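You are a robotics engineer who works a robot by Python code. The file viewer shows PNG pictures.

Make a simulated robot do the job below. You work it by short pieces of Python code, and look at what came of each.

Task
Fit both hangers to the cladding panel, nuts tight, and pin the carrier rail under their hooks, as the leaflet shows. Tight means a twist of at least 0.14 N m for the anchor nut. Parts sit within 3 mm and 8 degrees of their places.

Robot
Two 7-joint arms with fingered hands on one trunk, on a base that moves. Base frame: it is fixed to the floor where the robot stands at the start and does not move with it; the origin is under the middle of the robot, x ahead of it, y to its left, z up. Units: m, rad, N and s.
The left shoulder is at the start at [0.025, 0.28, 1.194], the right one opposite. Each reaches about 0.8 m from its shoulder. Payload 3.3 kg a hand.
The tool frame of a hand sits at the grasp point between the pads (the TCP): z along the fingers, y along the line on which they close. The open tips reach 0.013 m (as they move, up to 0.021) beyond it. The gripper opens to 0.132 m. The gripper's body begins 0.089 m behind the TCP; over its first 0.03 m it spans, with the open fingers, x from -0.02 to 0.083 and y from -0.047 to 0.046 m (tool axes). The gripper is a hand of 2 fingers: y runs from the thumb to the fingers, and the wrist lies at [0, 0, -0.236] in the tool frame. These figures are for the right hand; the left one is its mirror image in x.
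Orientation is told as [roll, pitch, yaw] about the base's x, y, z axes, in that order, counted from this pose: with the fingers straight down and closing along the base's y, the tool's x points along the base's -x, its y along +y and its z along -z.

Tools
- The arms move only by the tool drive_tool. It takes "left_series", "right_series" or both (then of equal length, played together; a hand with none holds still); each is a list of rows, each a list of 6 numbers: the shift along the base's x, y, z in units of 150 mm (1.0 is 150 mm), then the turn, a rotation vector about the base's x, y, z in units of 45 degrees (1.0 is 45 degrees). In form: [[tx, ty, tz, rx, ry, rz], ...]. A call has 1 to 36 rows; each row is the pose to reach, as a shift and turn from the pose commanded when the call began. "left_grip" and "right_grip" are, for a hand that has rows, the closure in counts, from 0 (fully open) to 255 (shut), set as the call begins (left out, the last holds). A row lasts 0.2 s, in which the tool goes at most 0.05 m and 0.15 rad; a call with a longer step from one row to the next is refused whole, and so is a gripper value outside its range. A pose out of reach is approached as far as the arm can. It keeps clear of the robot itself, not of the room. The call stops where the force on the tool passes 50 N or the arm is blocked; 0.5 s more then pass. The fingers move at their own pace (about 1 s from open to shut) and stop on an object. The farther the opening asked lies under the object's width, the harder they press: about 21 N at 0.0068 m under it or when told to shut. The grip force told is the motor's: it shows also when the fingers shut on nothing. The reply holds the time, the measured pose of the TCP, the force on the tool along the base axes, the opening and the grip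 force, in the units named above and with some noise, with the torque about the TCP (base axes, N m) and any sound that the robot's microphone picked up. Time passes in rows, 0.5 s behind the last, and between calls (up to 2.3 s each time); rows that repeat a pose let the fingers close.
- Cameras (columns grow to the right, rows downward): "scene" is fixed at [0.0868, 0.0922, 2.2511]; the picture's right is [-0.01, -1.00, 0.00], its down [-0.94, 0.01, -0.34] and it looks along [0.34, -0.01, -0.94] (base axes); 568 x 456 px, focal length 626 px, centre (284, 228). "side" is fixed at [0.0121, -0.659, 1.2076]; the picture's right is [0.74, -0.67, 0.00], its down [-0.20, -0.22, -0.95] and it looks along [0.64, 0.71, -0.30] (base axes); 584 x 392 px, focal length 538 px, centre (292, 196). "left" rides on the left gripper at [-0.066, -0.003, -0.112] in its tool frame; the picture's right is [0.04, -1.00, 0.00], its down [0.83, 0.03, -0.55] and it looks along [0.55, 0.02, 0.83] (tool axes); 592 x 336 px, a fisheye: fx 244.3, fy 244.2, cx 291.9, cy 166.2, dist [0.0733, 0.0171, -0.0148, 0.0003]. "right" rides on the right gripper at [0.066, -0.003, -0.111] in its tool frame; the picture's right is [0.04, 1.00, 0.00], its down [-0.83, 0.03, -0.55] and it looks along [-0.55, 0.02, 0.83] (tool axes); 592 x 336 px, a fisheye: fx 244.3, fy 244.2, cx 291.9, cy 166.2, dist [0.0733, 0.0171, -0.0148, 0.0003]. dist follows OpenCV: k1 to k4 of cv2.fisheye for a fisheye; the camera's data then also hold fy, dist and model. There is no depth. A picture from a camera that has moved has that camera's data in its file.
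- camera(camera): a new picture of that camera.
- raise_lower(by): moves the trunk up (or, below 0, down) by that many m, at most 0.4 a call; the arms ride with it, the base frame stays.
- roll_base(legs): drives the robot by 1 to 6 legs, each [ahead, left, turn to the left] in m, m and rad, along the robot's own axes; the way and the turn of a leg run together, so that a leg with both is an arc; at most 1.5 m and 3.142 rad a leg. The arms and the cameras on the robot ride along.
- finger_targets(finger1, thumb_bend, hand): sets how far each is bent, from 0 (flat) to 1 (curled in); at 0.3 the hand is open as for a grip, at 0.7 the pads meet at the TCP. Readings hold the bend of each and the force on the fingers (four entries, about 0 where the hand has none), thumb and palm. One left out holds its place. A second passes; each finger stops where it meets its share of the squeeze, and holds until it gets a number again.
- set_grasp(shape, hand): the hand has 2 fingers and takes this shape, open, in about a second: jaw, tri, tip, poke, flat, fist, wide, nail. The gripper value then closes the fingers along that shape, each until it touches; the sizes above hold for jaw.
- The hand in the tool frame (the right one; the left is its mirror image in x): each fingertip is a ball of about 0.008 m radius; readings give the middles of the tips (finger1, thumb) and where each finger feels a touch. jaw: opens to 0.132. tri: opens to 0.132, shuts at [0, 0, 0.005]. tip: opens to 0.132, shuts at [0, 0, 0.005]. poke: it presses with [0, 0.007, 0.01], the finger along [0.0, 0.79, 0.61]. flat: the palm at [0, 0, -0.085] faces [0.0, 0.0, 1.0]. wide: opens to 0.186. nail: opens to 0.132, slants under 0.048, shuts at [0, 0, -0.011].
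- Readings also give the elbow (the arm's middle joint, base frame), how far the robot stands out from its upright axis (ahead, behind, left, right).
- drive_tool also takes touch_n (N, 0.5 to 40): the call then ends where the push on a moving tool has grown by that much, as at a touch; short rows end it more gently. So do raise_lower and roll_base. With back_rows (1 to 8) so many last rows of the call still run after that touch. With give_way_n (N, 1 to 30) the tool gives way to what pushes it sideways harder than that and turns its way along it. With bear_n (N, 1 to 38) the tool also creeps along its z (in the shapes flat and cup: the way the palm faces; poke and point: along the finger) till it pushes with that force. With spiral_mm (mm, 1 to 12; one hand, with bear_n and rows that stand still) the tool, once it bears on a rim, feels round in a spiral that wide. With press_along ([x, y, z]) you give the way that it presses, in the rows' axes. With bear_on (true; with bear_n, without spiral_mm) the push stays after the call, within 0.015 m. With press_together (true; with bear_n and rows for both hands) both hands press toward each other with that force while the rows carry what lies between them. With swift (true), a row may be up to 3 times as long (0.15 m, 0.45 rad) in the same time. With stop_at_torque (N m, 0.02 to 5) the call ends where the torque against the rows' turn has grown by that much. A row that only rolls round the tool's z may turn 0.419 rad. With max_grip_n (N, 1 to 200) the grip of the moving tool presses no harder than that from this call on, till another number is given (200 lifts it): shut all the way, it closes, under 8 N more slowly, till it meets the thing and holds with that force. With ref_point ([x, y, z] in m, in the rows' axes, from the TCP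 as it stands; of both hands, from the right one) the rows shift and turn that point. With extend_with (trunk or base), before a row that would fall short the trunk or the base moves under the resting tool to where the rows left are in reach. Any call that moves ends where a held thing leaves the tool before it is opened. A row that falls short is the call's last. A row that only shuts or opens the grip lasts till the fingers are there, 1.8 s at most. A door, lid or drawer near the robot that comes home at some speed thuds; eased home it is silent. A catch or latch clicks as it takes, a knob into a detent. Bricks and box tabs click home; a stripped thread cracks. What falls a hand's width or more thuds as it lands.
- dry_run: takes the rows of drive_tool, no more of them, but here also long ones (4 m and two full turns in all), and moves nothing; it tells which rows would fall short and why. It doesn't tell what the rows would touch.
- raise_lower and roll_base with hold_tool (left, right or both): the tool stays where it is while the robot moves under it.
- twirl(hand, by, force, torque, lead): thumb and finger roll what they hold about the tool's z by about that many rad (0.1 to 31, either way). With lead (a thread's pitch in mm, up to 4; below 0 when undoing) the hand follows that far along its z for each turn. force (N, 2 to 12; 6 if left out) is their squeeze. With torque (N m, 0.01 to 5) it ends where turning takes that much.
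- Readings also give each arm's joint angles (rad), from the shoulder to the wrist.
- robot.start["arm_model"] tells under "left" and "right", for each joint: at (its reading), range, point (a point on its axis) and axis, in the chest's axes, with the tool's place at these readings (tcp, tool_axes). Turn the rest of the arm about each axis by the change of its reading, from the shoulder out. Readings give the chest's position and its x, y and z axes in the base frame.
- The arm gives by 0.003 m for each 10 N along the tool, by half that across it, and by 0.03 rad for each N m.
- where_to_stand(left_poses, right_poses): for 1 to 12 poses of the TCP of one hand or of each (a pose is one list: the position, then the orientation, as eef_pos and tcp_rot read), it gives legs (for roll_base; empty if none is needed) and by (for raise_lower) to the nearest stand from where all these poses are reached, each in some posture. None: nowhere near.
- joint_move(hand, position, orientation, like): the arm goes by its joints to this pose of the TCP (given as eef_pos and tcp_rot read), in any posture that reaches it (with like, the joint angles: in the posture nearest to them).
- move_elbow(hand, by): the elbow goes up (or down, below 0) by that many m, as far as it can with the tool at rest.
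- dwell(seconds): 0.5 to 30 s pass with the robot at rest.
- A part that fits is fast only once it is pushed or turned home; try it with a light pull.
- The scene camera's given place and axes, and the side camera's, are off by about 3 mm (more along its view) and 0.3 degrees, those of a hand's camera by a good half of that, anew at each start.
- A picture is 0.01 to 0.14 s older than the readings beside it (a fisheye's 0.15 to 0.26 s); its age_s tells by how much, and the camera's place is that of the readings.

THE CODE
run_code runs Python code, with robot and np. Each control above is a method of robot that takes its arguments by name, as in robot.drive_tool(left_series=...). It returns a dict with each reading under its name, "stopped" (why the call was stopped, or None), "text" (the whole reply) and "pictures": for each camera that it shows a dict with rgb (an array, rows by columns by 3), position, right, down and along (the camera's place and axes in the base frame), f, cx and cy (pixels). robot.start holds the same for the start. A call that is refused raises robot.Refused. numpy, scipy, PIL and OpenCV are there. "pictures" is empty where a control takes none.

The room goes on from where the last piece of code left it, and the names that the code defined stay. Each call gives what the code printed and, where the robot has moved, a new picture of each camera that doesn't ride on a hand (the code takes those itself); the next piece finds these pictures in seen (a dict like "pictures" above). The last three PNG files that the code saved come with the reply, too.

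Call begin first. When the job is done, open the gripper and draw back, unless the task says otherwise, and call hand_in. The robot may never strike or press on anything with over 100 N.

Request:
begin()

```text
The code runs in /workdir/runs/start0.
clock: 0.0
left_eef_pos: [0.3989, 0.1776, 1.1086]
left_tcp_rot: [0.0, 0.003, 0.0]
left_wrist_force: [0.4, -0.5, -0.1]
left_ft_torque: [-0.03, -0.01, -0.03]
left_width: 0.1319
left_grasp_force: 0.1
left_shape: jaw
left_bend: [0.3, 0.3]
left_finger forces: [0.1, 0.0, 0.1, 0.0, 0.1, 0.0]
left_fingertips: [[-0.0002, 0.0742, 0.0055], [-0.0001, -0.0752, 0.0049]]
left_joint angles: [2.409, 0.23, -2.005, 1.511, -1.431, 0.792, -1.981]
left_elbow: [0.2334, 0.3222, 1.3957]
right_eef_pos: [0.3826, -0.1446, 1.0722]
right_tcp_rot: [-0.001, 0.001, -0.001]
right_wrist_force: [0.4, -0.7, -0.5]
right_ft_torque: [0.02, -0.01, -0.03]
right_width: 0.1318
right_grasp_force: 0.1
right_shape: jaw
right_bend: [0.3, 0.3]
right_finger forces: [0.1, 0.0, 0.1, 0.0, 0.1, 0.1]
right_fingertips: [[0.0003, 0.0747, 0.0055], [0.0, -0.0744, 0.0055]]
right_joint angles: [2.297, 0.22, -1.873, 1.627, -1.407, 0.67, 1.36]
right_elbow: [0.2546, -0.3166, 1.3732]
trunk travel left (down, up): [-0.475, 0.286]
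robot x, y, heading: [0.001, 0.0022, 0.001]
stands out: [0.49, 0.28, 0.391, 0.379]
chest position: [0.0102, 0.0, 1.1934]
chest axes: [[0.9996, 0.0, -0.0298], [0.0, 1.0, -0.0001], [0.0298, 0.0001, 0.9996]]
at 0 s; pictures: scene, side
```

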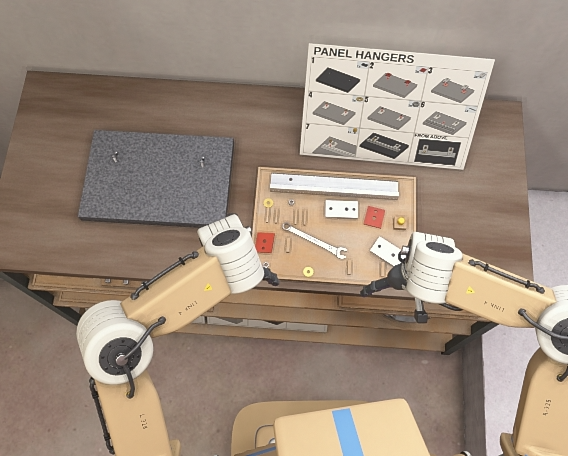

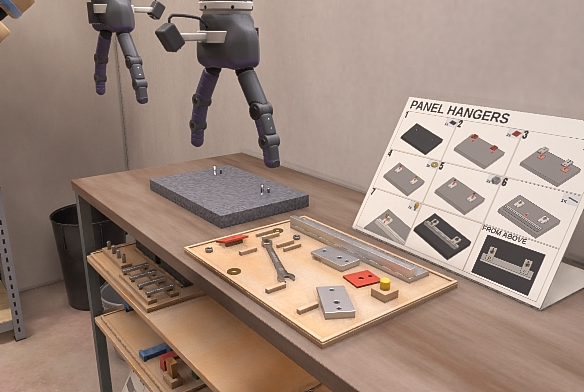

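```python
from PIL import Image
import cv2, json
print(robot.start.keys())
print(robot.start['text'] if 'text' in robot.start else '')
print(robot.start['arm_model'])
def save(name,a,s=1,crop=None):
    a=np.asarray(a)
    if crop: a=a[crop[1]:crop[3],crop[0]:crop[2]]
    im=Image.fromarray(a)
    if s!=1: im=im.resize((int(im.width*s),int(im.height*s)),Image.BICUBIC)
    im.save(name)
P=robot.start['pictures']
for k,v in P.items(): print(k,{a:b for a,b in v.items() if a!='rgb'})
save('a.png',P['scene']['rgb'],5,(290,30,505,180))
save('b.png',P['scene']['rgb'],6,(245,160,425,295))
save('c.png',P['side']['rgb'],5,(345,90,584,315))
```

```text
dict_keys(['stopped', 'text', 'clock', 'left_eef_pos', 'left_tcp_rot', 'left_wrist_force', 'left_ft_torque', 'left_width', 'left_grasp_force', 'left_shape', 'left_bend', 'left_finger forces', 'left_fingertips', 'left_joint angles', 'left_elbow', 'right_eef_pos', 'right_tcp_rot', 'right_wrist_force', 'right_ft_torque', 'right_width', 'right_grasp_force', 'right_shape', 'right_bend', 'right_finger forces', 'right_fingertips', 'right_joint angles', 'right_elbow', 'trunk travel left (down, up)', 'robot x, y, heading', 'stands out', 'chest position', 'chest axes', 'pictures', 'arm_model'])
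clock: 0.0
left_eef_pos: [0.3989, 0.1776, 1.1086]
left_tcp_rot: [0.0, 0.003, 0.0]
left_wrist_force: [0.4, -0.5, -0.1]
left_ft_torque: [-0.03, -0.01, -0.03]
left_width: 0.1319
left_grasp_force: 0.1
left_shape: jaw
left_bend: [0.3, 0.3]
left_finger forces: [0.1, 0.0, 0.1, 0.0, 0.1, 0.0]
left_fingertips: [[-0.0002, 0.0742, 0.0055], [-0.0001, -0.0752, 0.0049]]
left_joint angles: [2.409, 0.23, -2.005, 1.511, -1.431, 0.792, -1.981]
left_elbow: [0.2334, 0.3222, 1.3957]
right_eef_pos: [0.3826, -0.1446, 1.0722]
right_tcp_rot: [-0.001, 0.001, -0.001]
right_wrist_force: [0.4, -0.7, -0.5]
right_ft_torque: [0.02, -0.01, -0.03]
right_width: 0.1318
right_grasp_force: 0.1
right_shape: jaw
right_bend: [0.3, 0.3]
right_finger forces: [0.1, 0.0, 0.1, 0.0, 0.1, 0.1]
right_fingertips: [[0.0003, 0.0747, 0.0055], [0.0, -0.0744, 0.0055]]
right_joint angles: [2.297, 0.22, -1.873, 1.627, -1.407, 0.67, 1.36]
right_elbow: [0.2546, -0.3166, 1.3732]
trunk travel left (down, up): [-0.475, 0.286]
robot x, y, heading: [0.001, 0.0022, 0.001]
stands out: [0.49, 0.28, 0.391, 0.379]
chest position: [0.0102, 0.0, 1.1934]
chest axes: [[0.9996, 0.0, -0.0298], [0.0, 1.0, -0.0001], [0.0298, 0.0001, 0.9996]]
{'left': {'at': [2.40943, 0.23003, -2.00486, 1.51163, -1.43082, 0.79255, -1.98112], 'range': [[-1.15192, 2.96706], [-0.40143, 2.56563], [-2.56563, 2.56563], [0.03491, 2.51327], [-1.46608, 1.46608], [-2.00713, 2.00713], [-3.00197, 3.00197]], 'point': [[0.0154, 0.214, 0.0009], [0.0154, 0.2801, 0.0009], [0.072, 0.3, 0.0644], [0.2169, 0.3215, 0.2089], [0.3313, 0.1575, 0.2134], [0.3791, 0.1776, 0.1652], [0.3809, 0.1776, 0.1102]], 'axis': [[0.0, -1.0, -0.0001], [-0.7463, -0.0001, 0.6656], [-0.6481, -0.228, -0.7266], [0.6133, 0.4095, -0.6755], [-0.6203, -0.2798, -0.7328], [-0.3987, 0.917, -0.0127], [-0.0325, -0.0003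, 0.9995]], 'slides': [False, False, False, False, False, False, False], 'tcp': [0.3868, 0.1776, -0.071], 'tool_axes': [[-0.9995, 0.0, -0.0325], [0.0, 1.0, 0.0003], [0.0325, 0.0003, -0.9995]]}, 'right': {'at': [2.29755, 0.21921, -1.87221, 1.62717, -1.40639, 0.67021, 1.35891], 'range': [[-1.15192, 2.96706], [-0.40143, 2.56563], [-2.56563, 2.56563], [0.03491, 2.51327], [-1.46608, 1.46608], [-2.00713, 2.00713], [-3.00197, 3.00197]], 'point': [[0.0154, -0.2143, 0.0009], [0.0154, -0.2803, 0.0008], [0.0789, -0.2993, 0.0578], [0.237, -0.3173, 0.1882], [0.3197, -0.1352, 0.1829], [0.3645, -0.1445, 0.1289], [0.3663, -0.1446, 0.0739]], 'axis': [[0.0, -1.0, -0.0001], [0.6674, 0.0001, -0.7447], [0.7269, -0.2175, 0.6514], [-0.5892, 0.2897, 0.7542], [0.7456, -0.1646, 0.6457], [0.2106, 0.9776, 0.006], [0.0324, -0.0008, -0.9995]], 'slides': [False, False, False, False, False, False, False], 'tcp': [0.3721, -0.1447, -0.1074], 'tool_axes': [[-0.9995, 0.0003, -0.0324], [0.0003, 1.0, -0.0008], [0.0324, -0.0008, -0.9995]]}}
scene {'position': array([0.0868, 0.0922, 2.2511]), 'right': array([-0.0146, -0.9999,  0.    ]), 'down': array([-0.9402,  0.0137, -0.3404]), 'along': array([ 0.3403, -0.005 , -0.9403]), 'f': 626.4, 'cx': 284.0, 'cy': 228.0, 'age_s': 0.023}
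right {'position': array([ 0.3193, -0.1465,  1.1827]), 'right': array([-0.0418,  0.9992, -0.0014]), 'down': array([0.8328, 0.0356, 0.5525]), 'along': array([ 0.5521,  0.022 , -0.8335]), 'f': 244.3, 'cx': 291.9, 'cy': 166.2, 'fy': 244.2, 'dist': array([ 0.0733,  0.0171, -0.0148,  0.0003]), 'model': 'fisheye', 'age_s': 0.177}
left {'position': array([0.4646, 0.1746, 1.2195]), 'right': array([-0.0395, -0.9993, -0.0011]), 'down': array([-0.8319,  0.0324,  0.554 ]), 'along': array([-0.5536,  0.0228, -0.8325]), 'f': 244.3, 'cx': 291.9, 'cy': 166.2, 'fy': 244.2, 'dist': array([ 0.0733,  0.0171, -0.0148,  0.0003]), 'model': 'fisheye', 'age_s': 0.232}
side {'position': array([ 0.0121, -0.659 ,  1.2076]), 'right': array([ 0.7409, -0.6716,  0.    ]), 'down': array([-0.2019, -0.2227, -0.9537]), 'along': array([ 0.6405,  0.7066, -0.3006]), 'f': 538.5, 'cx': 292.0, 'cy': 196.0, 'age_s': 0.042}
at 0 s; pictures: a.png, b.png, c.png
```

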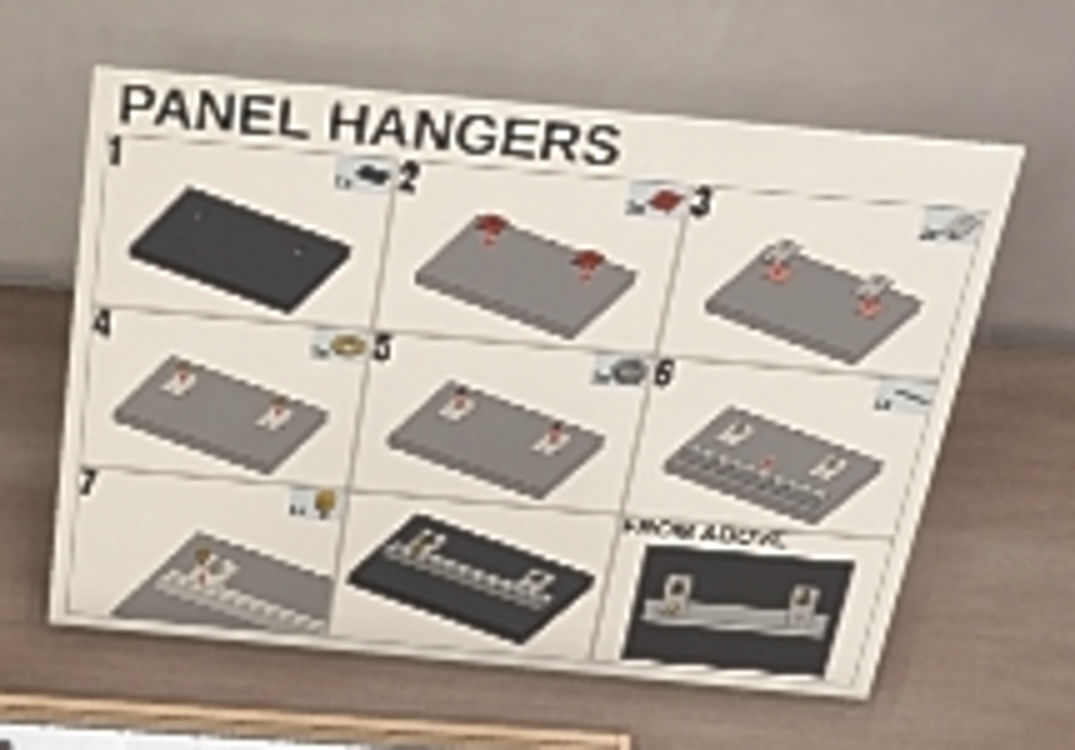

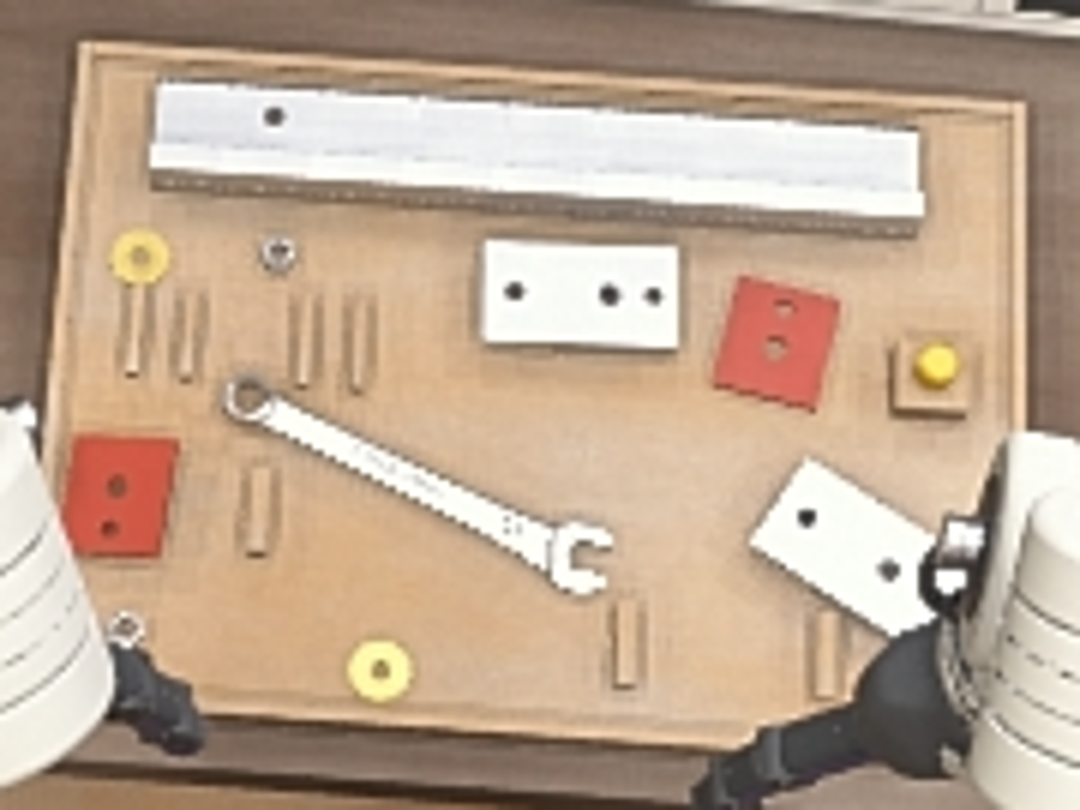

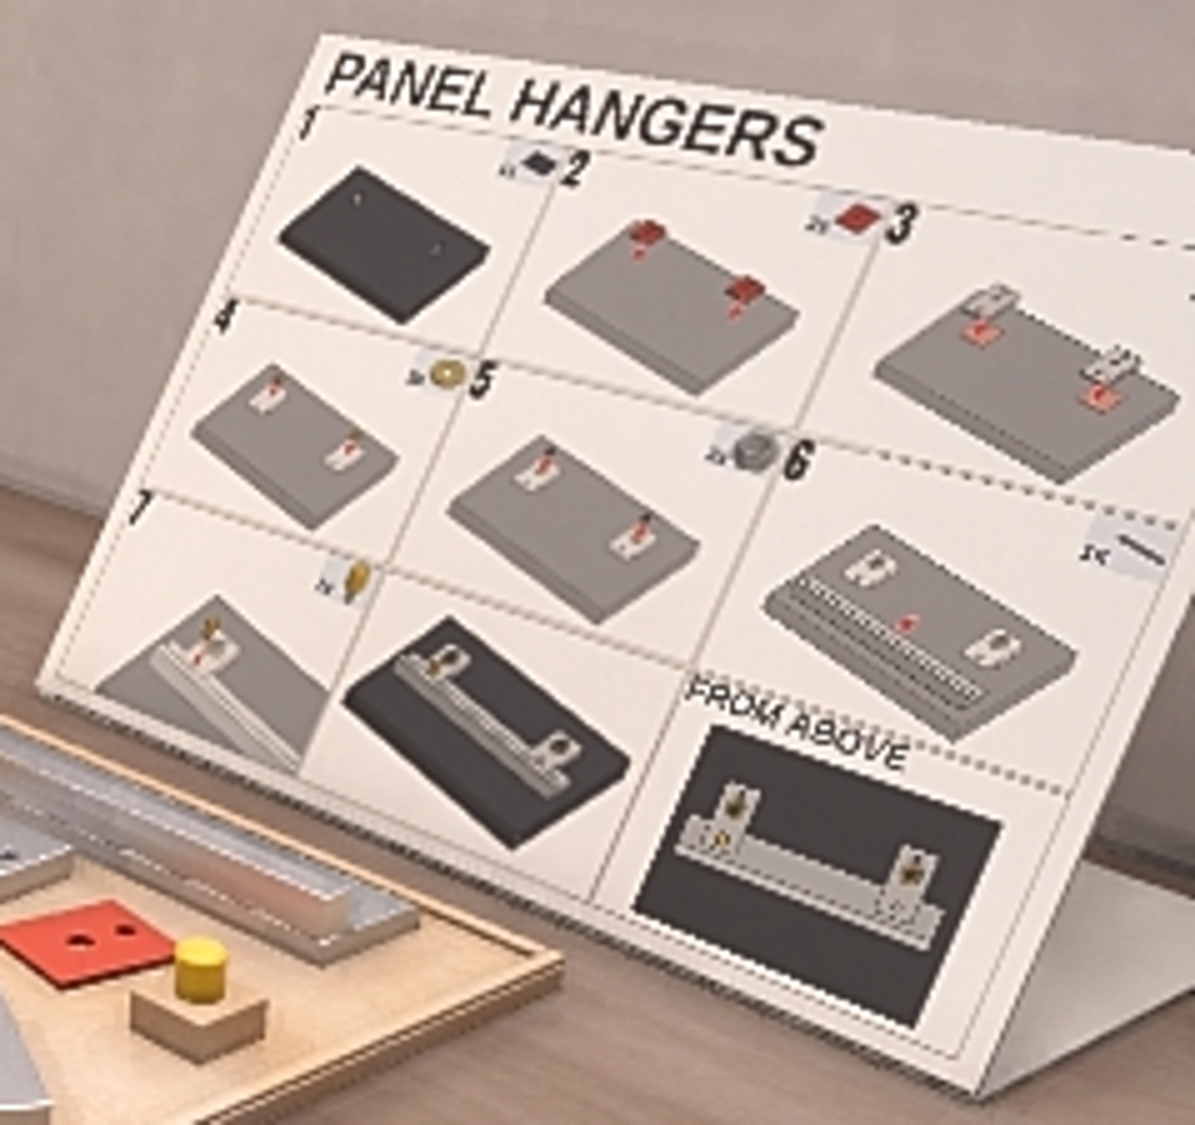

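```python
from scipy.spatial.transform import Rotation as Rot
np.set_printoptions(precision=4,suppress=True,linewidth=160)
def ray(c,u,v):
    if c.get('model')=='fisheye':
        K=np.array([[c['f'],0,c['cx']],[0,c['fy'],c['cy']],[0,0,1.]])
        x=(u-c['cx'])/c['f']; y=(v-c['cy'])/c['fy']; rd=np.hypot(x,y); th=rd; k=c['dist']
        for i in range(20):
            f=th*(1+k[0]*th**2+k[1]*th**4+k[2]*th**6+k[3]*th**8)-rd
            df=1+3*k[0]*th**2+5*k[1]*th**4+7*k[2]*th**6+9*k[3]*th**8
            th-=f/df
        s=np.sin(th)/max(rd,1e-9)
        d=c['right']*x*s+c['down']*y*s+c['along']*np.cos(th)
    else:
        d=c['right']*(u-c['cx'])/c['f']+c['down']*(v-c['cy'])/c['f']+c['along']
    return np.array(c['position']),d/np.linalg.norm(d)
def proj(c,p):
    p=np.asarray(p,float); q=p-c['position']
    x=q@c['right'];y=q@c['down'];z=q@c['along']
    if c.get('model')=='fisheye':
        r=np.hypot(x,y); th=np.arctan2(r,z);k=c['dist']
        rd=th*(1+k[0]*th**2+k[1]*th**4+k[2]*th**6+k[3]*th**8)
        r=np.maximum(r,1e-12)
        return np.stack([c['cx']+c['f']*rd*x/r,c['cy']+c['fy']*rd*y/r],-1)
    return np.stack([c['cx']+c['f']*x/z,c['cy']+c['f']*y/z],-1)
def onz(c,u,v,z):
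    o,d=ray(c,u,v); return o+d*(z-o[2])/d[2]
def tri(*obs):
    A=np.zeros((3,3));b=np.zeros(3);rs=[]
    for c,u,v in obs:
        o,d=ray(c,u,v);M=np.eye(3)-np.outer(d,d);A+=M;b+=M@o;rs.append((o,M))
    p=np.linalg.solve(A,b)
    return p,[round(float(np.linalg.norm(M@(p-o))),4) for o,M in rs]
S0=P['scene'];D0=P['side']
print('pin',tri((S0,245+936/6,160+362/6),(D0,345+200/5,90+952/5)))
print('tray corner far right',tri((S0,245+1022/6,160+102/6),(D0,345+563/5,90+958/5)))
print('stud1',tri((S0,115,154),(D0,216,167)))
print('stud2',tri((S0,203,158),(D0,263,185)))
print('washer',tri((S0,308,271.5),(D0,234,271)))
save('a.png',P['right']['rgb'],2);save('b.png',P['left']['rgb'],2);save('c.png',D0['rgb'],4,(140,150,465,355))
```

```text
pin (array([ 0.6168, -0.1998,  0.836 ]), [0.0028, 0.0028])
tray corner far right (array([ 0.7422, -0.2505,  0.8107]), [0.0028, 0.0028])
stud1 (array([0.7935, 0.5016, 0.8521]), [0.001, 0.001])
stud2 (array([0.7775, 0.2835, 0.8534]), [0.0023, 0.0023])
washer (array([0.499 , 0.028 , 0.8095]), [0.0019, 0.0019])
at 0 s; pictures: a.png, b.png, c.png
```

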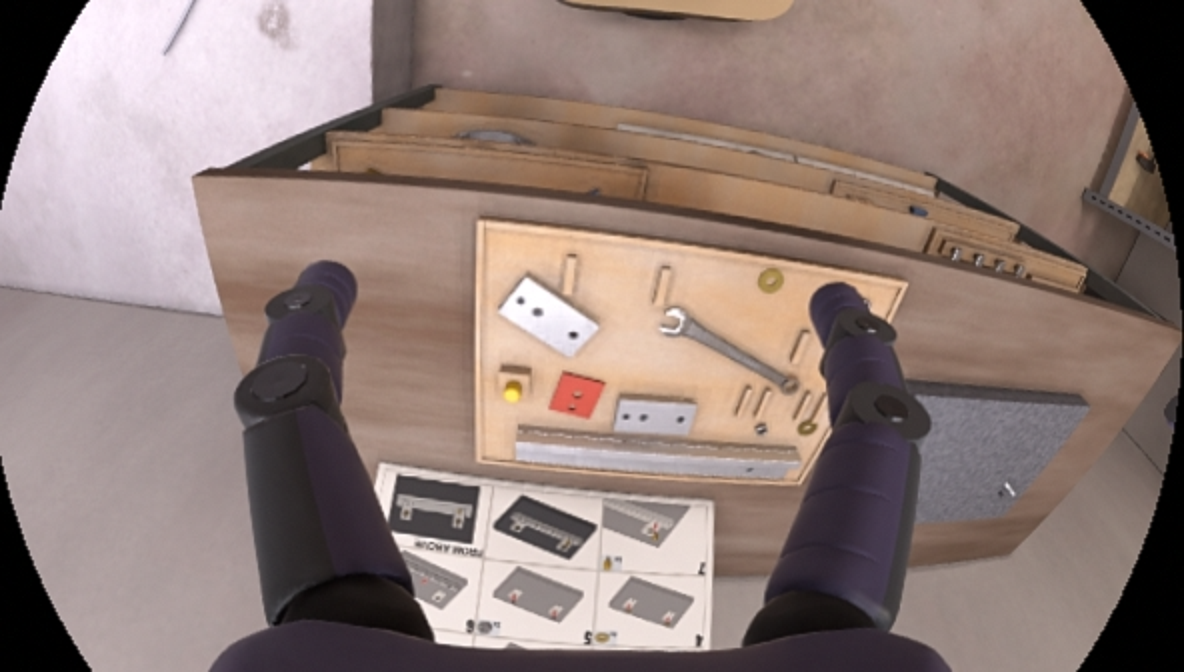

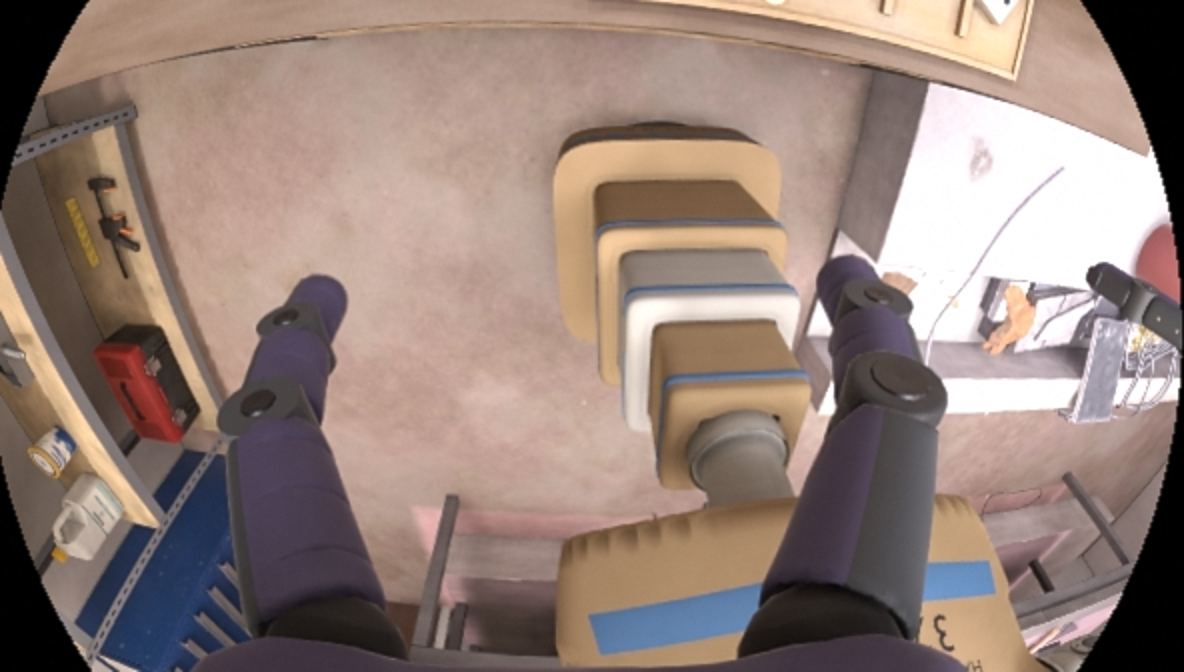

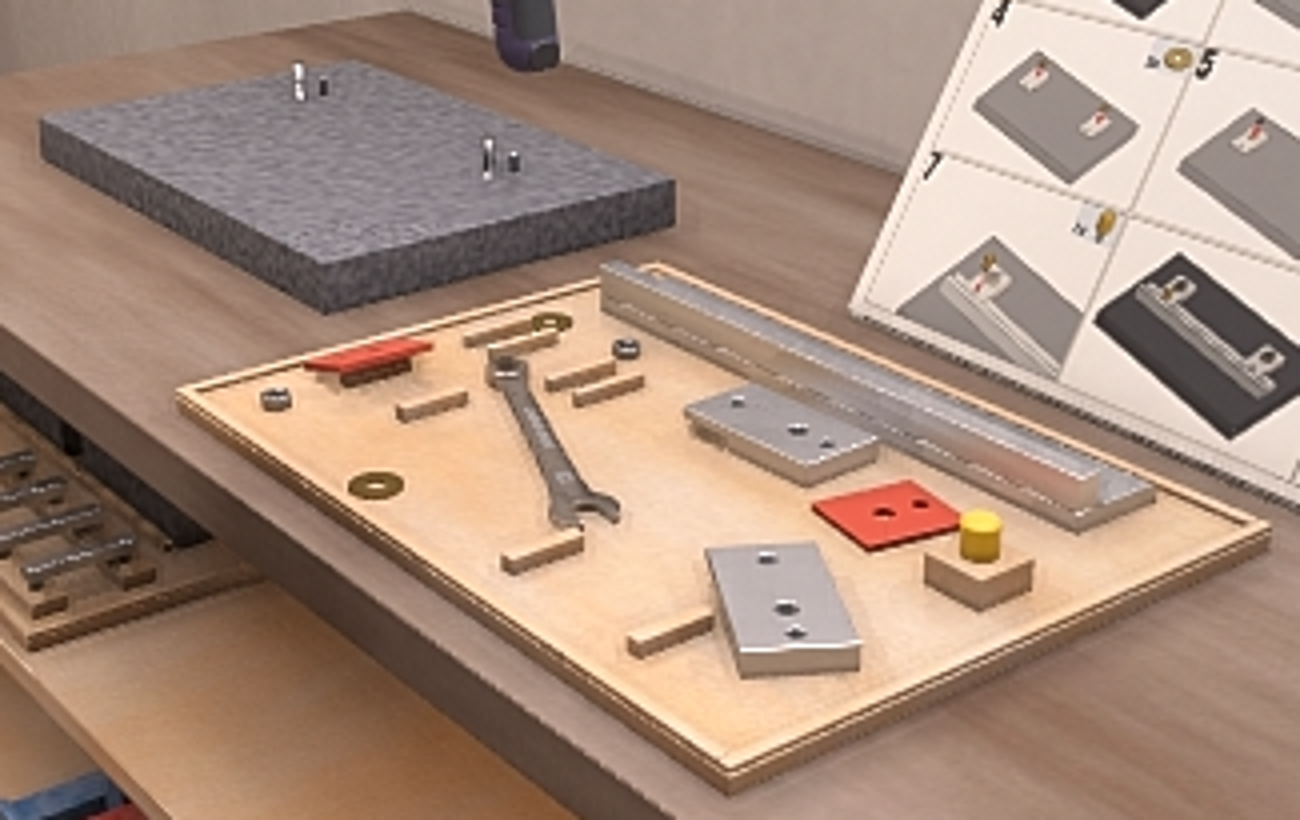

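```python
R0=np.diag([-1.,1,-1])
def rpy2R(r): return Rot.from_euler('xyz',r).as_matrix()@R0
def R2rpy(R): return Rot.from_matrix(R@R0).as_euler('xyz')
L0=P['left'];Rr0=P['right']
print('base front',tri((S0,330,400),(L0,325,63)), tri((S0,330,400),(Rr0,340,9)))
for uv in [(0,270),(250,288),(460,305),(28,70),(520,97)]: print(uv,onz(S0,*uv,0.80))
for uv in [(95,130),(235,137),(227,224),(79,217)]: print('panel',uv,onz(S0,*uv,0.835))
for uv in [(258.5,167),(415.5,177),(253,278),(300,152),(464,170)]: print('tray',uv,onz(S0,*uv,0.81))
print(tri((S0,290+868/5,30+697/5),(D0,345+978/5,90+1098/5)),tri((S0,290+52/5,30+622/5),(D0,345+40/5,90+692/5)),tri((S0,290+97/5,30+67/5),(D0,345+325/5,90+35/5)))
for name,poses in dict(trayR=[[0.62,-0.2,0.82,0,0,0],[0.5,0.03,0.82,0,0,0],[0.7,0,0.82,0,0,0]],panelR=[[0.79,0.5,0.84,0,0,0],[0.78,0.28,0.84,0,0,0]],one=[[0.79,0.5,0.84,0,0,0]]).items():
    r=robot.where_to_stand(right_poses=poses); print(name,r['text'])
    r=robot.where_to_stand(left_poses=poses); print(name,'L',r['text'])
```

```text
base front (array([ 0.2556, -0.0263, -0.0252]), [0.0467, 0.0467]) (array([ 0.2549, -0.0264,  0.4287]), [0.0283, 0.0283])
(0, 270) [0.5145 0.7691 0.8   ]
(250, 288) [0.4612 0.1676 0.8   ]
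(460, 305) [ 0.4128 -0.3278  0.8   ]
(28, 70) [1.0776 0.7718 0.8   ]
(520, 97) [ 0.9741 -0.5499  0.8   ]
panel (95, 130) [0.8719 0.5624 0.835 ]
panel (235, 137) [0.8467 0.2054 0.835 ]
panel (227, 224) [0.6116 0.2219 0.835 ]
panel (79, 217) [0.6348 0.5802 0.835 ]
tray (258.5, 167) [0.7738 0.1468 0.81  ]
tray (415.5, 177) [ 0.7402 -0.2489  0.81  ]
tray (253, 278) [0.483  0.1601 0.81  ]
tray (300, 152) [0.8146 0.0406 0.81  ]
tray (464, 170) [ 0.7578 -0.3734  0.81  ]
(array([ 0.7643, -0.3768,  0.804 ]), [0.0027, 0.0027]) (array([0.8133, 0.038 , 0.8032]), [0.0024, 0.0024]) (array([0.9596, 0.0206, 1.0651]), [0.0022, 0.0022])
trayR legs: [[0.15, 0.075, 0.0], [0.0, 0.0, 0.524]]
by: 0.0
trayR L legs: [[0.15, -0.15, 0.0], [0.0, 0.0, -0.524]]
by: 0.0
panelR legs: [[0.15, 0.375, 0.0], [0.0, 0.0, 1.047]]
by: -0.1
panelR L legs: [[0.15, 0.15, 0.0], [0.0, 0.0, -1.047]]
by: -0.1
one legs: [[0.15, 0.375, 0.0], [0.0, 0.0, 1.047]]
by: -0.1
one L legs: [[0.15, 0.15, 0.0], [0.0, 0.0, -1.047]]
by: -0.1
at 0 s; pictures: scene, side
```

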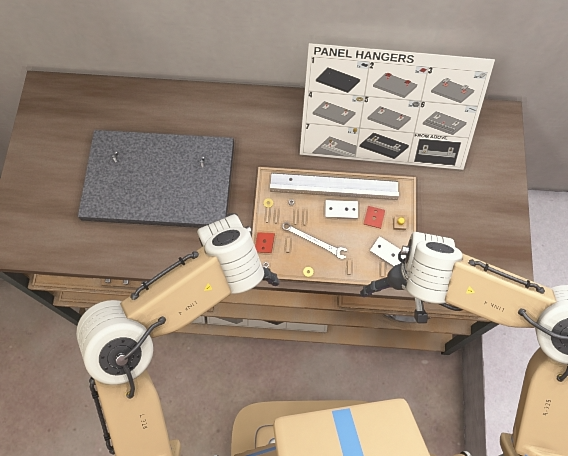

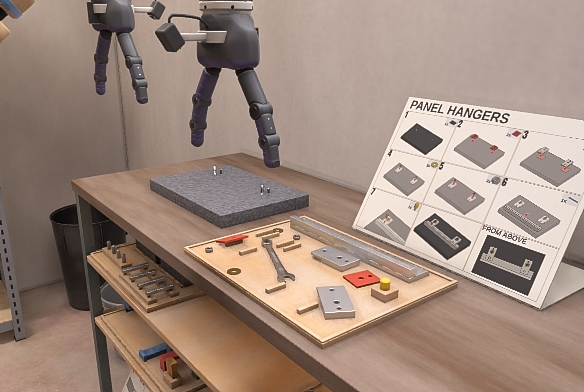

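```python
for z in [0.15,0.2,0.25,0.3,0.35]:
    print(z,onz(S0,330,400,z),onz(S0,236,410,z),onz(L0,325,63,z),onz(L0,278,80,z),onz(Rr0,290,2,z))
for z in [0.1,0.2,0.35,0.5,0.6]:
    print(z,onz(S0,300,335,z),onz(S0,300,322,z),onz(S0,300,312,z),onz(Rr0,300,52,z),onz(Rr0,300,63,z),onz(Rr0,300,75,z))
r=robot.raise_lower(by=-0.1); print(r['text'])
```

```text
0.15 [ 0.2516 -0.0596  0.15  ] [0.2248 0.2451 0.15  ] [0.2775 0.0415 0.15  ] [0.2087 0.2467 0.15  ] [ 0.2519 -0.158   0.15  ]
0.2 [ 0.2476 -0.0559  0.2   ] [0.2215 0.2414 0.2   ] [0.2863 0.0477 0.2   ] [0.2207 0.2434 0.2   ] [ 0.2552 -0.1574  0.2   ]
0.25 [ 0.2437 -0.0523  0.25  ] [0.2182 0.2378 0.25  ] [0.295 0.054 0.25 ] [0.2326 0.24   0.25  ] [ 0.2584 -0.1568  0.25  ]
0.3 [ 0.2398 -0.0487  0.3   ] [0.2149 0.2341 0.3   ] [0.3038 0.0602 0.3   ] [0.2446 0.2366 0.3   ] [ 0.2617 -0.1563  0.3   ]
0.35 [ 0.2359 -0.0451  0.35  ] [0.2116 0.2305 0.35  ] [0.3125 0.0664 0.35  ] [0.2566 0.2332 0.35  ] [ 0.265  -0.1557  0.35  ]
0.1 [0.4731 0.0314 0.1   ] [0.5182 0.0304 0.1   ] [0.5534 0.0296 0.1   ] [ 0.4539 -0.1079  0.1   ] [ 0.5015 -0.1054  0.1   ] [ 0.5548 -0.1025  0.1   ]
0.2 [0.4552 0.0343 0.2   ] [0.4982 0.0333 0.2   ] [0.5317 0.0325 0.2   ] [ 0.4415 -0.1115  0.2   ] [ 0.4847 -0.1092  0.2   ] [ 0.533  -0.1066  0.2   ]
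0.35 [0.4282 0.0385 0.35  ] [0.4681 0.0376 0.35  ] [0.4991 0.0369 0.35  ] [ 0.4228 -0.1168  0.35  ] [ 0.4595 -0.1149  0.35  ] [ 0.5004 -0.1127  0.35  ]
0.5 [0.4013 0.0427 0.5   ] [0.438  0.0419 0.5   ] [0.4666 0.0412 0.5   ] [ 0.4042 -0.1222  0.5   ] [ 0.4342 -0.1206  0.5   ] [ 0.4678 -0.1188  0.5   ]
0.6 [0.3833 0.0456 0.6   ] [0.418  0.0448 0.6   ] [0.4449 0.0441 0.6   ] [ 0.3917 -0.1257  0.6   ] [ 0.4174 -0.1244  0.6   ] [ 0.446  -0.1228  0.6   ]
clock: 1.8
left_eef_pos: [0.3985, 0.1778, 1.0103]
left_tcp_rot: [0.0, 0.003, 0.0]
left_wrist_force: [0.4, -0.1, 0.2]
left_ft_torque: [-0.01, 0.02, 0.02]
left_width: 0.1319
left_grasp_force: 0.1
left_shape: jaw
left_bend: [0.3, 0.3]
left_finger forces: [0.1, 0.0, 0.0, 0.0, 0.0, 0.1]
left_fingertips: [[-0.0002, 0.0742, 0.0055], [-0.0001, -0.0752, 0.0049]]
left_joint angles: [2.435, 0.255, -1.953, 1.55, -1.463, 0.77, -1.958]
left_elbow: [0.2381, 0.3278, 1.2948]
right_eef_pos: [0.383, -0.1439, 0.9741]
right_tcp_rot: [0.001, 0.001, -0.001]
right_wrist_force: [-0.5, 0.3, -0.1]
right_ft_torque: [0.02, 0.0, -0.02]
right_width: 0.1318
right_grasp_force: 0.2
right_shape: jaw
right_bend: [0.3, 0.3]
right_finger forces: [0.0, 0.1, 0.0, 0.1, 0.0, 0.0]
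right_fingertips: [[0.0003, 0.0747, 0.0055], [0.0, -0.0744, 0.0055]]
right_joint angles: [2.302, 0.239, -1.798, 1.658, -1.464, 0.637, 1.377]
right_elbow: [0.2619, -0.3212, 1.2693]
trunk travel left (down, up): [-0.375, 0.386]
robot x, y, heading: [0.001, 0.0022, 0.001]
stands out: [0.49, 0.28, 0.397, 0.382]
chest position: [0.0179, 0.001, 1.0949]
chest axes: [[0.9978, 0.0, -0.0667], [0.0, 1.0, -0.0001], [0.0667, 0.0001, 0.9978]]
at 2 s; pictures: scene, side
```

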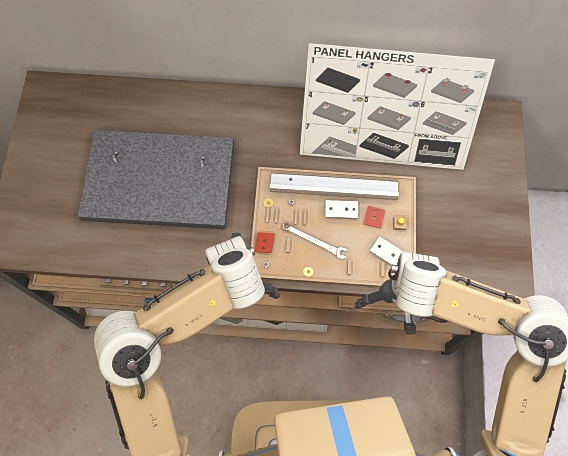

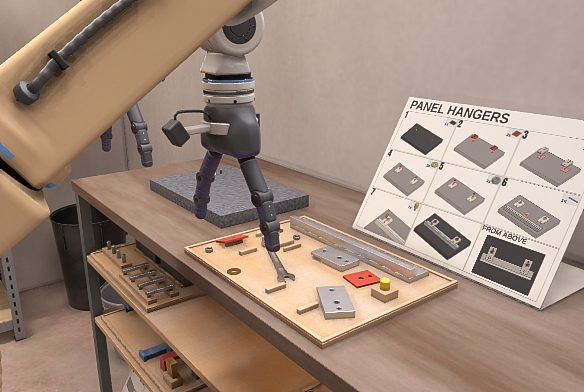

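```python
import time
for n,uv in dict(rackfoot=(222,440),rackfoot2=(215,350),backA=(415,510),backB=(660,515),backC=(1050,510),stepcorner=(815,413),stepcorner2=(872,70),base1=(556,170),base2=(565,335),base3=(780,170)).items():
    print(n,onz(L0,uv[0]/2,uv[1]/2,0.0),onz(L0,uv[0]/2,uv[1]/2,0.18))
print(onz(S0,484,400,0),onz(S0,478,350,0),onz(S0,450,352,0),onz(S0,85,326,0))
print(onz(D0,20,338,0),onz(D0,80,310,0))
r=robot.raise_lower(by=0.1); print(r['right_eef_pos'],r['chest position'])
a=robot.camera(camera='left'); print(a.keys()); b=robot.camera(camera='right')
print(a['text'])
```

```text
rackfoot [-0.8416  1.7847  0.    ] [-0.6488  1.547   0.18  ]
rackfoot2 [-0.3711  1.5477  0.    ] [-0.2478  1.345   0.18  ]
backA [-1.2414  0.975   0.    ] [-0.9896  0.8568  0.18  ]
backB [-1.2862 -0.0773  0.    ] [-1.0278 -0.0401  0.18  ]
backC [-1.7828 -2.6325  0.    ] [-1.4511 -2.2182  0.18  ]
stepcorner [-0.7303 -0.6169  0.    ] [-0.5539 -0.5001  0.18  ]
stepcorner2 [ 0.4177 -0.5474  0.    ] [ 0.4246 -0.4408  0.18  ]
base1 [0.147  0.2584 0.    ] [0.1939 0.2461 0.18  ]
base2 [-0.3536  0.2649  0.    ] [-0.2328  0.2516  0.18  ]
base3 [ 0.1416 -0.3226  0.    ] [ 0.1893 -0.2492  0.18  ]
[ 0.2555 -0.6057  0.    ] [ 0.4282 -0.6056  0.    ] [ 0.4226 -0.5049  0.    ] [0.5351 0.8054 0.    ]
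[0.4781 1.5001 0.    ] [0.7477 1.5612 0.    ]
[0.3821, -0.1441, 1.0717] [0.0097, -0.0, 1.194]
dict_keys(['stopped', 'text', 'taken', 'pictures'])
taken
at 4 s; pictures: scene, side
```

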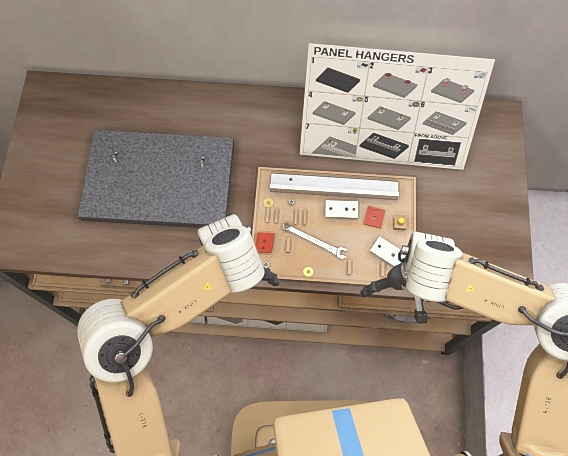

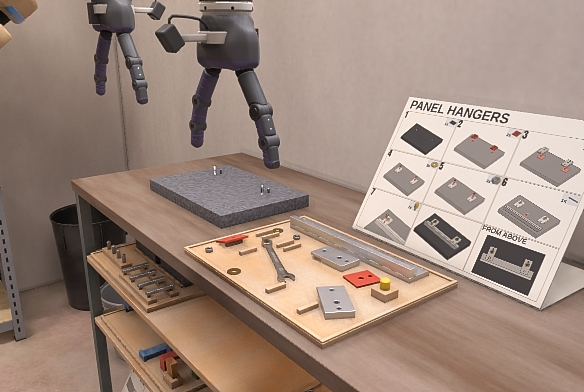

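```python
from scipy.optimize import least_squares
AM=robot.start['arm_model']
def fk(hand,q,full=False):
    m=AM[hand];R=np.eye(3);t=np.zeros(3);pts=[]
    for i in range(7):
        a=np.array(m['axis'][i]);a=a/np.linalg.norm(a);p=np.array(m['point'][i])
        pts.append(R@p+t)
        Ri=Rot.from_rotvec(a*(q[i]-m['at'][i])).as_matrix()
        t=t+R@(p-Ri@p);R=R@Ri
    out=(R@np.array(m['tcp'])+t,R@np.array(m['tool_axes']).T)
    return out+(pts,) if full else out
def ik(hand,p,R,q0=None,w=0.003):
    m=AM[hand];rg=np.array(m['range']);mid=rg.mean(1);half=(rg[:,1]-rg[:,0])/2
    q0=np.array(m['at'] if q0 is None else q0)
    def f(q):
        a,b=fk(hand,q)
        return np.r_[a-p,0.2*Rot.from_matrix(b@R.T).as_rotvec(),w*((q-mid)/half)**3]
    s=least_squares(f,np.clip(q0,rg[:,0]+1e-3,rg[:,1]-1e-3),bounds=(rg[:,0],rg[:,1]))
    return s.x,np.linalg.norm(s.fun[:6])
for dz in [-0.37,-0.27]:
  print('dz',dz)
  for x in [0.0,0.1,0.2,0.3,0.4]:
    for y in [0.35,0.45,0.55,0.65]:
        q,e=ik('left',np.array([x,y,dz]),rpy2R([0,0,1.0]))
        print(x,y,round(e,4),np.round(q,2),np.round(fk('left',q,True)[2][3],2))
```

```text
dz -0.37
0.0 0.35 0.0602 [ 0.58  1.93 -2.19  2.51  0.01 -0.43 -2.36] [-0.04  0.56  0.06]
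0.0 0.45 0.0077 [ 0.13  2.09 -1.74  2.51  0.02 -0.4  -2.23] [-0.    0.55  0.12]
0.0 0.55 0.0 [-0.2   2.14 -1.58  2.21  0.21 -0.07 -2.16] [0.04 0.54 0.13]
0.0 0.65 0.0 [-0.25  2.07 -1.57  1.79  0.26  0.27 -2.07] [0.04 0.55 0.11]
0.1 0.35 0.0435 [ 1.87  1.36 -2.57  2.51 -1.05 -0.35 -1.16] [0.1  0.56 0.  ]
0.1 0.45 0.0001 [ 0.1   1.95 -1.01  2.5  -0.66 -0.37 -1.62] [0.02 0.56 0.09]
0.1 0.55 0.0 [ 0.31  2.03 -1.27  2.16 -0.58 -0.05 -1.96] [-0.01  0.55  0.1 ]
0.1 0.65 0.0 [-0.02  2.02 -1.19  1.74 -0.34  0.29 -2.07] [0.03 0.55 0.1 ]
0.2 0.35 0.0002 [ 1.68  1.14 -2.13  2.48 -1.24 -0.32 -0.86] [0.16 0.53 0.  ]
0.2 0.45 0.0001 [ 1.03  1.54 -1.36  2.26 -1.33 -0.21 -1.45] [ 0.05  0.57 -0.01]
0.2 0.55 0.0 [-0.16  1.88 -0.54  1.95 -0.81  0.05 -1.8 ] [0.05 0.56 0.07]
0.2 0.65 0.0 [-0.34  1.89 -0.52  1.53 -0.71  0.33 -2.06] [0.06 0.56 0.07]
0.3 0.35 0.0 [ 1.7   0.97 -2.07  2.08 -1.19 -0.12 -1.07] [0.2  0.51 0.01]
0.3 0.45 0.0 [ 1.66  1.23 -1.99  1.88 -1.25 -0.07 -1.51] [0.14 0.55 0.  ]
0.3 0.55 0.0001 [ 1.61  1.34 -1.91  1.54 -1.27  0.02 -1.94] [ 0.11  0.56 -0.  ]
0.3 0.65 0.0001 [ 1.61  1.25 -2.04  0.98 -1.22  0.25 -2.37] [ 0.13  0.55 -0.01]
0.4 0.35 0.0 [ 1.69  0.73 -2.07  1.57 -1.15  0.09 -1.3 ] [0.25 0.46 0.01]
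0.4 0.45 0.0 [ 1.67  0.9  -2.06  1.38 -1.18  0.14 -1.65] [0.22 0.49 0.01]
0.4 0.55 0.0001 [ 1.62  0.92 -2.1   0.97 -1.18  0.3  -2.05] [ 0.21  0.5  -0.  ]
0.4 0.65 0.0081 [ 1.45  0.74 -2.57  0.3  -0.9   0.93 -2.17] [ 0.24  0.47 -0.05]
dz -0.27
0.0 0.35 0.0971 [ 0.18  2.44 -1.86  2.51  0.01  0.28 -2.36] [-0.03  0.49  0.2 ]
0.0 0.45 0.1299 [ 2.09  1.39 -2.57  2.51 -1.47  0.02 -1.08] [0.09 0.56 0.01]
0.0 0.55 0.0001 [ 0.77  2.53 -1.5   2.33 -0.84  0.18 -2.25] [-0.14  0.47  0.16]
0.0 0.65 0.0 [-0.37  2.35 -1.7   1.89  0.51  0.45 -2.01] [0.08 0.51 0.17]
0.1 0.35 0.0772 [ 2.54  1.44 -2.57  2.51 -1.46  0.34 -1.12] [0.07 0.57 0.03]
0.1 0.45 0.0765 [ 2.4   1.28 -2.57  2.51 -1.47  0.16 -1.04] [0.1  0.55 0.06]
0.1 0.55 0.1247 [ 2.2   1.44 -2.57  1.9  -1.47  0.04 -1.73] [0.07 0.57 0.01]
0.1 0.65 0.0 [ 0.36  2.22 -1.16  1.82 -0.75  0.43 -2.2 ] [-0.03  0.53  0.15]
0.2 0.35 0.0202 [ 2.46  1.02 -2.57  2.51 -1.13  0.19 -0.85] [0.14 0.52 0.11]
0.2 0.45 0.0246 [ 2.54  1.32 -2.57  2.39 -1.47  0.13 -1.19] [0.08 0.56 0.06]
0.2 0.55 0.0623 [ 2.38  1.37 -2.57  1.75 -1.47  0.15 -1.85] [0.08 0.56 0.04]
0.2 0.65 0.0484 [ 2.28  1.36 -2.57  1.03 -1.47  0.3  -2.54] [0.09 0.56 0.03]
0.3 0.35 0.0001 [ 2.15  0.96 -2.2   2.21 -1.27  0.18 -0.97] [0.18 0.5  0.09]
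0.3 0.45 0.0001 [ 2.23  1.21 -2.28  2.   -1.41  0.17 -1.42] [0.12 0.54 0.06]
0.3 0.55 0.0001 [ 2.33  1.3  -2.41  1.63 -1.47  0.18 -1.89] [0.1  0.56 0.05]
0.3 0.65 0.0001 [ 2.14  1.23 -2.36  1.03 -1.46  0.28 -2.4 ] [0.12 0.55 0.05]
0.4 0.35 0.0 [ 2.04  0.72 -2.22  1.69 -1.21  0.31 -1.22] [0.23 0.45 0.09]
0.4 0.45 0.0 [ 2.05  0.88 -2.28  1.49 -1.27  0.33 -1.59] [0.2  0.49 0.08]
0.4 0.55 0.0001 [ 2.    0.91 -2.35  1.08 -1.31  0.43 -2.02] [0.2  0.5  0.06]
0.4 0.65 0.0122 [ 1.77  0.77 -2.57  0.4  -1.26  0.82 -2.43] [0.23 0.47 0.02]
at 4 s; pictures: none, as the robot has not moved
```

```python
last={}
def upd(r,show=True,h='left'):
    global last
    if 'left_eef_pos' in r: last=r
    if show:
        print('t',r.get('clock'),'stop:',r['stopped'],'p',r[h+'_eef_pos'],'rot',r[h+'_tcp_rot'],'F',r[h+'_wrist_force'],'T',r[h+'_ft_torque'],'w',r[h+'_width'],'g',r[h+'_grasp_force'])
        ex=[l for l in r['text'].split('\n') if not l.startswith(('clock','left_','right_','trunk travel','robot x','stands out','chest '))]
        if ex: print('   ',ex)
    return r
def pose(h='left'): return np.array(last[h+'_eef_pos']),rpy2R(last[h+'_tcp_rot'])
def rows_to(dp,rv,step=0.03,astep=0.12,hold=0):
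    dp=np.array(dp,float);rv=np.array(rv,float)
    n=int(max(1,np.ceil(np.linalg.norm(dp)/step),np.ceil(np.linalg.norm(rv)/astep)))
    rows=[list(np.r_[dp*(i+1)/n/0.15,rv*(i+1)/n/(np.pi/4)]) for i in range(n)]
    return rows+[rows[-1]]*hold
def rel(dp,rv=(0,0,0),step=0.03,astep=0.12,hold=0,h='left',show=True,grip=None,**kw):
    rows=rows_to(dp,rv,step,astep,hold)
    assert len(rows)<=36,len(rows)
    a={h+'_series':rows}
    if grip is not None: a[h+'_grip']=int(grip)
    return upd(robot.drive_tool(**a,**kw),show,h)
def goto(p=None,R=None,h='left',**kw):
    p0,Rc=pose(h)
    dp=np.zeros(3) if p is None else np.array(p)-p0
    rv=np.zeros(3) if R is None else Rot.from_matrix(R@Rc.T).as_rotvec()
    return rel(dp,rv,h=h,**kw)
def cam(h='left'): return robot.camera(camera=h)['pictures'][h]
TH=np.radians(-5.3);U=np.array([np.cos(TH),np.sin(TH)]);V=np.array([-np.sin(TH),np.cos(TH)])
def base_to(u,v,head=TH-np.pi/2,show=True,**kw):
    x,y,hd=last['robot x, y, heading']
    d=u*U+v*V-np.array([x,y])
    a=d@[np.cos(hd),np.sin(hd)];l=d@[-np.sin(hd),np.cos(hd)]
    legs=[]
    if abs(head-hd)>0.02:
        legs.append([0,0,float(head-hd)]);a=d@[np.cos(head),np.sin(head)];l=d@[-np.sin(head),np.cos(head)]
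    legs.append([float(a),float(l),0])
    r=upd(robot.roll_base(legs=legs,**kw),show)
    x,y,hd=r['robot x, y, heading'];
    if show: print('base u,v,head',np.array([x,y])@U,np.array([x,y])@V,hd)
    return r
upd(robot.roll_base(legs=[[0,0.35,0]]))
base_to(0.13,0.42)
```

```text
t 5.9 stop: None p [0.399, 0.5312, 1.1078] rot [0.002, 0.002, -0.004] F [-0.5, -0.6, -1.0] T [0.02, -0.01, -0.06] w 0.1319 g 0.1
t 11.9 stop: None p [0.3292, 0.001, 1.1089] rot [-0.001, 0.002, -1.638] F [-0.2, 0.8, 0.4] T [0.03, 0.05, 0.02] w 0.1319 g 0.0
base u,v,head 0.13476621251825419 0.42556786528529705 -1.638
at 12 s; pictures: scene, side
```

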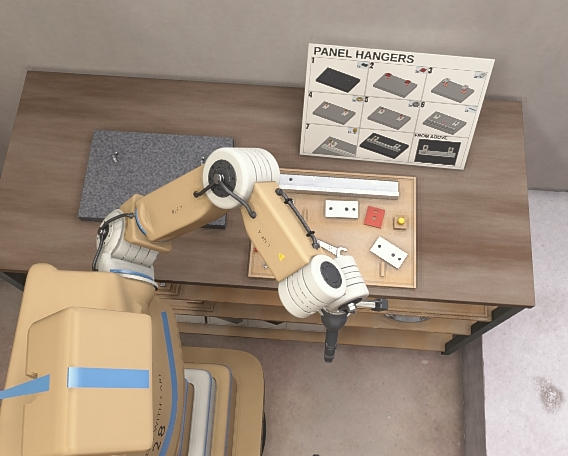

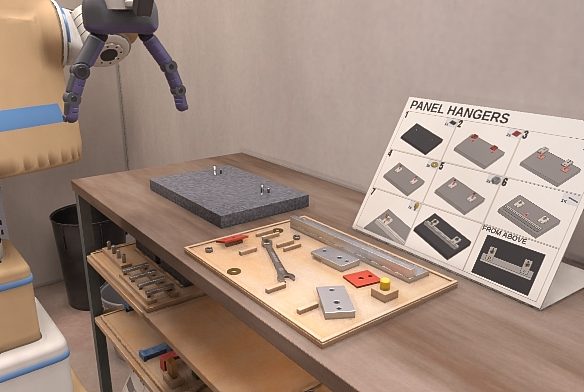

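```python
S1=seen['scene'];D1=seen['side']
base_to(0.15,0.33)
goto([0.55,-0.04,1.02],rpy2R([0,0,TH]))
print(last['left_joint angles'],last['left_elbow'],last['chest position'])
c=cam();save('a.png',c['rgb'],2)
save('b.png',S1['rgb'],6,(245,160,425,295))
```

```text
t 13.7 stop: None p [0.3239, -0.0975, 1.1103] rot [-0.001, -0.001, -1.664] F [0.0, -0.2, -0.5] T [0.02, 0.01, 0.03] w 0.1319 g 0.0
base u,v,head 0.1566870195180868 0.33108877648530866 -1.666
t 17.0 stop: None p [0.5512, -0.0422, 1.0184] rot [0.003, -0.001, -0.091] F [0.6, 1.3, 0.1] T [0.01, 0.0, -0.02] w 0.1319 g 0.1
    ["left joints allow a turn about the tool's z of: [2.269, -3.665]"]
[2.562, 0.983, -2.318, 2.061, -1.445, 0.471, -0.656] [0.6796, 0.1248, 1.3298] [0.183, 0.3038, 1.193]
at 17 s; pictures: scene, side, a.png, b.png
```

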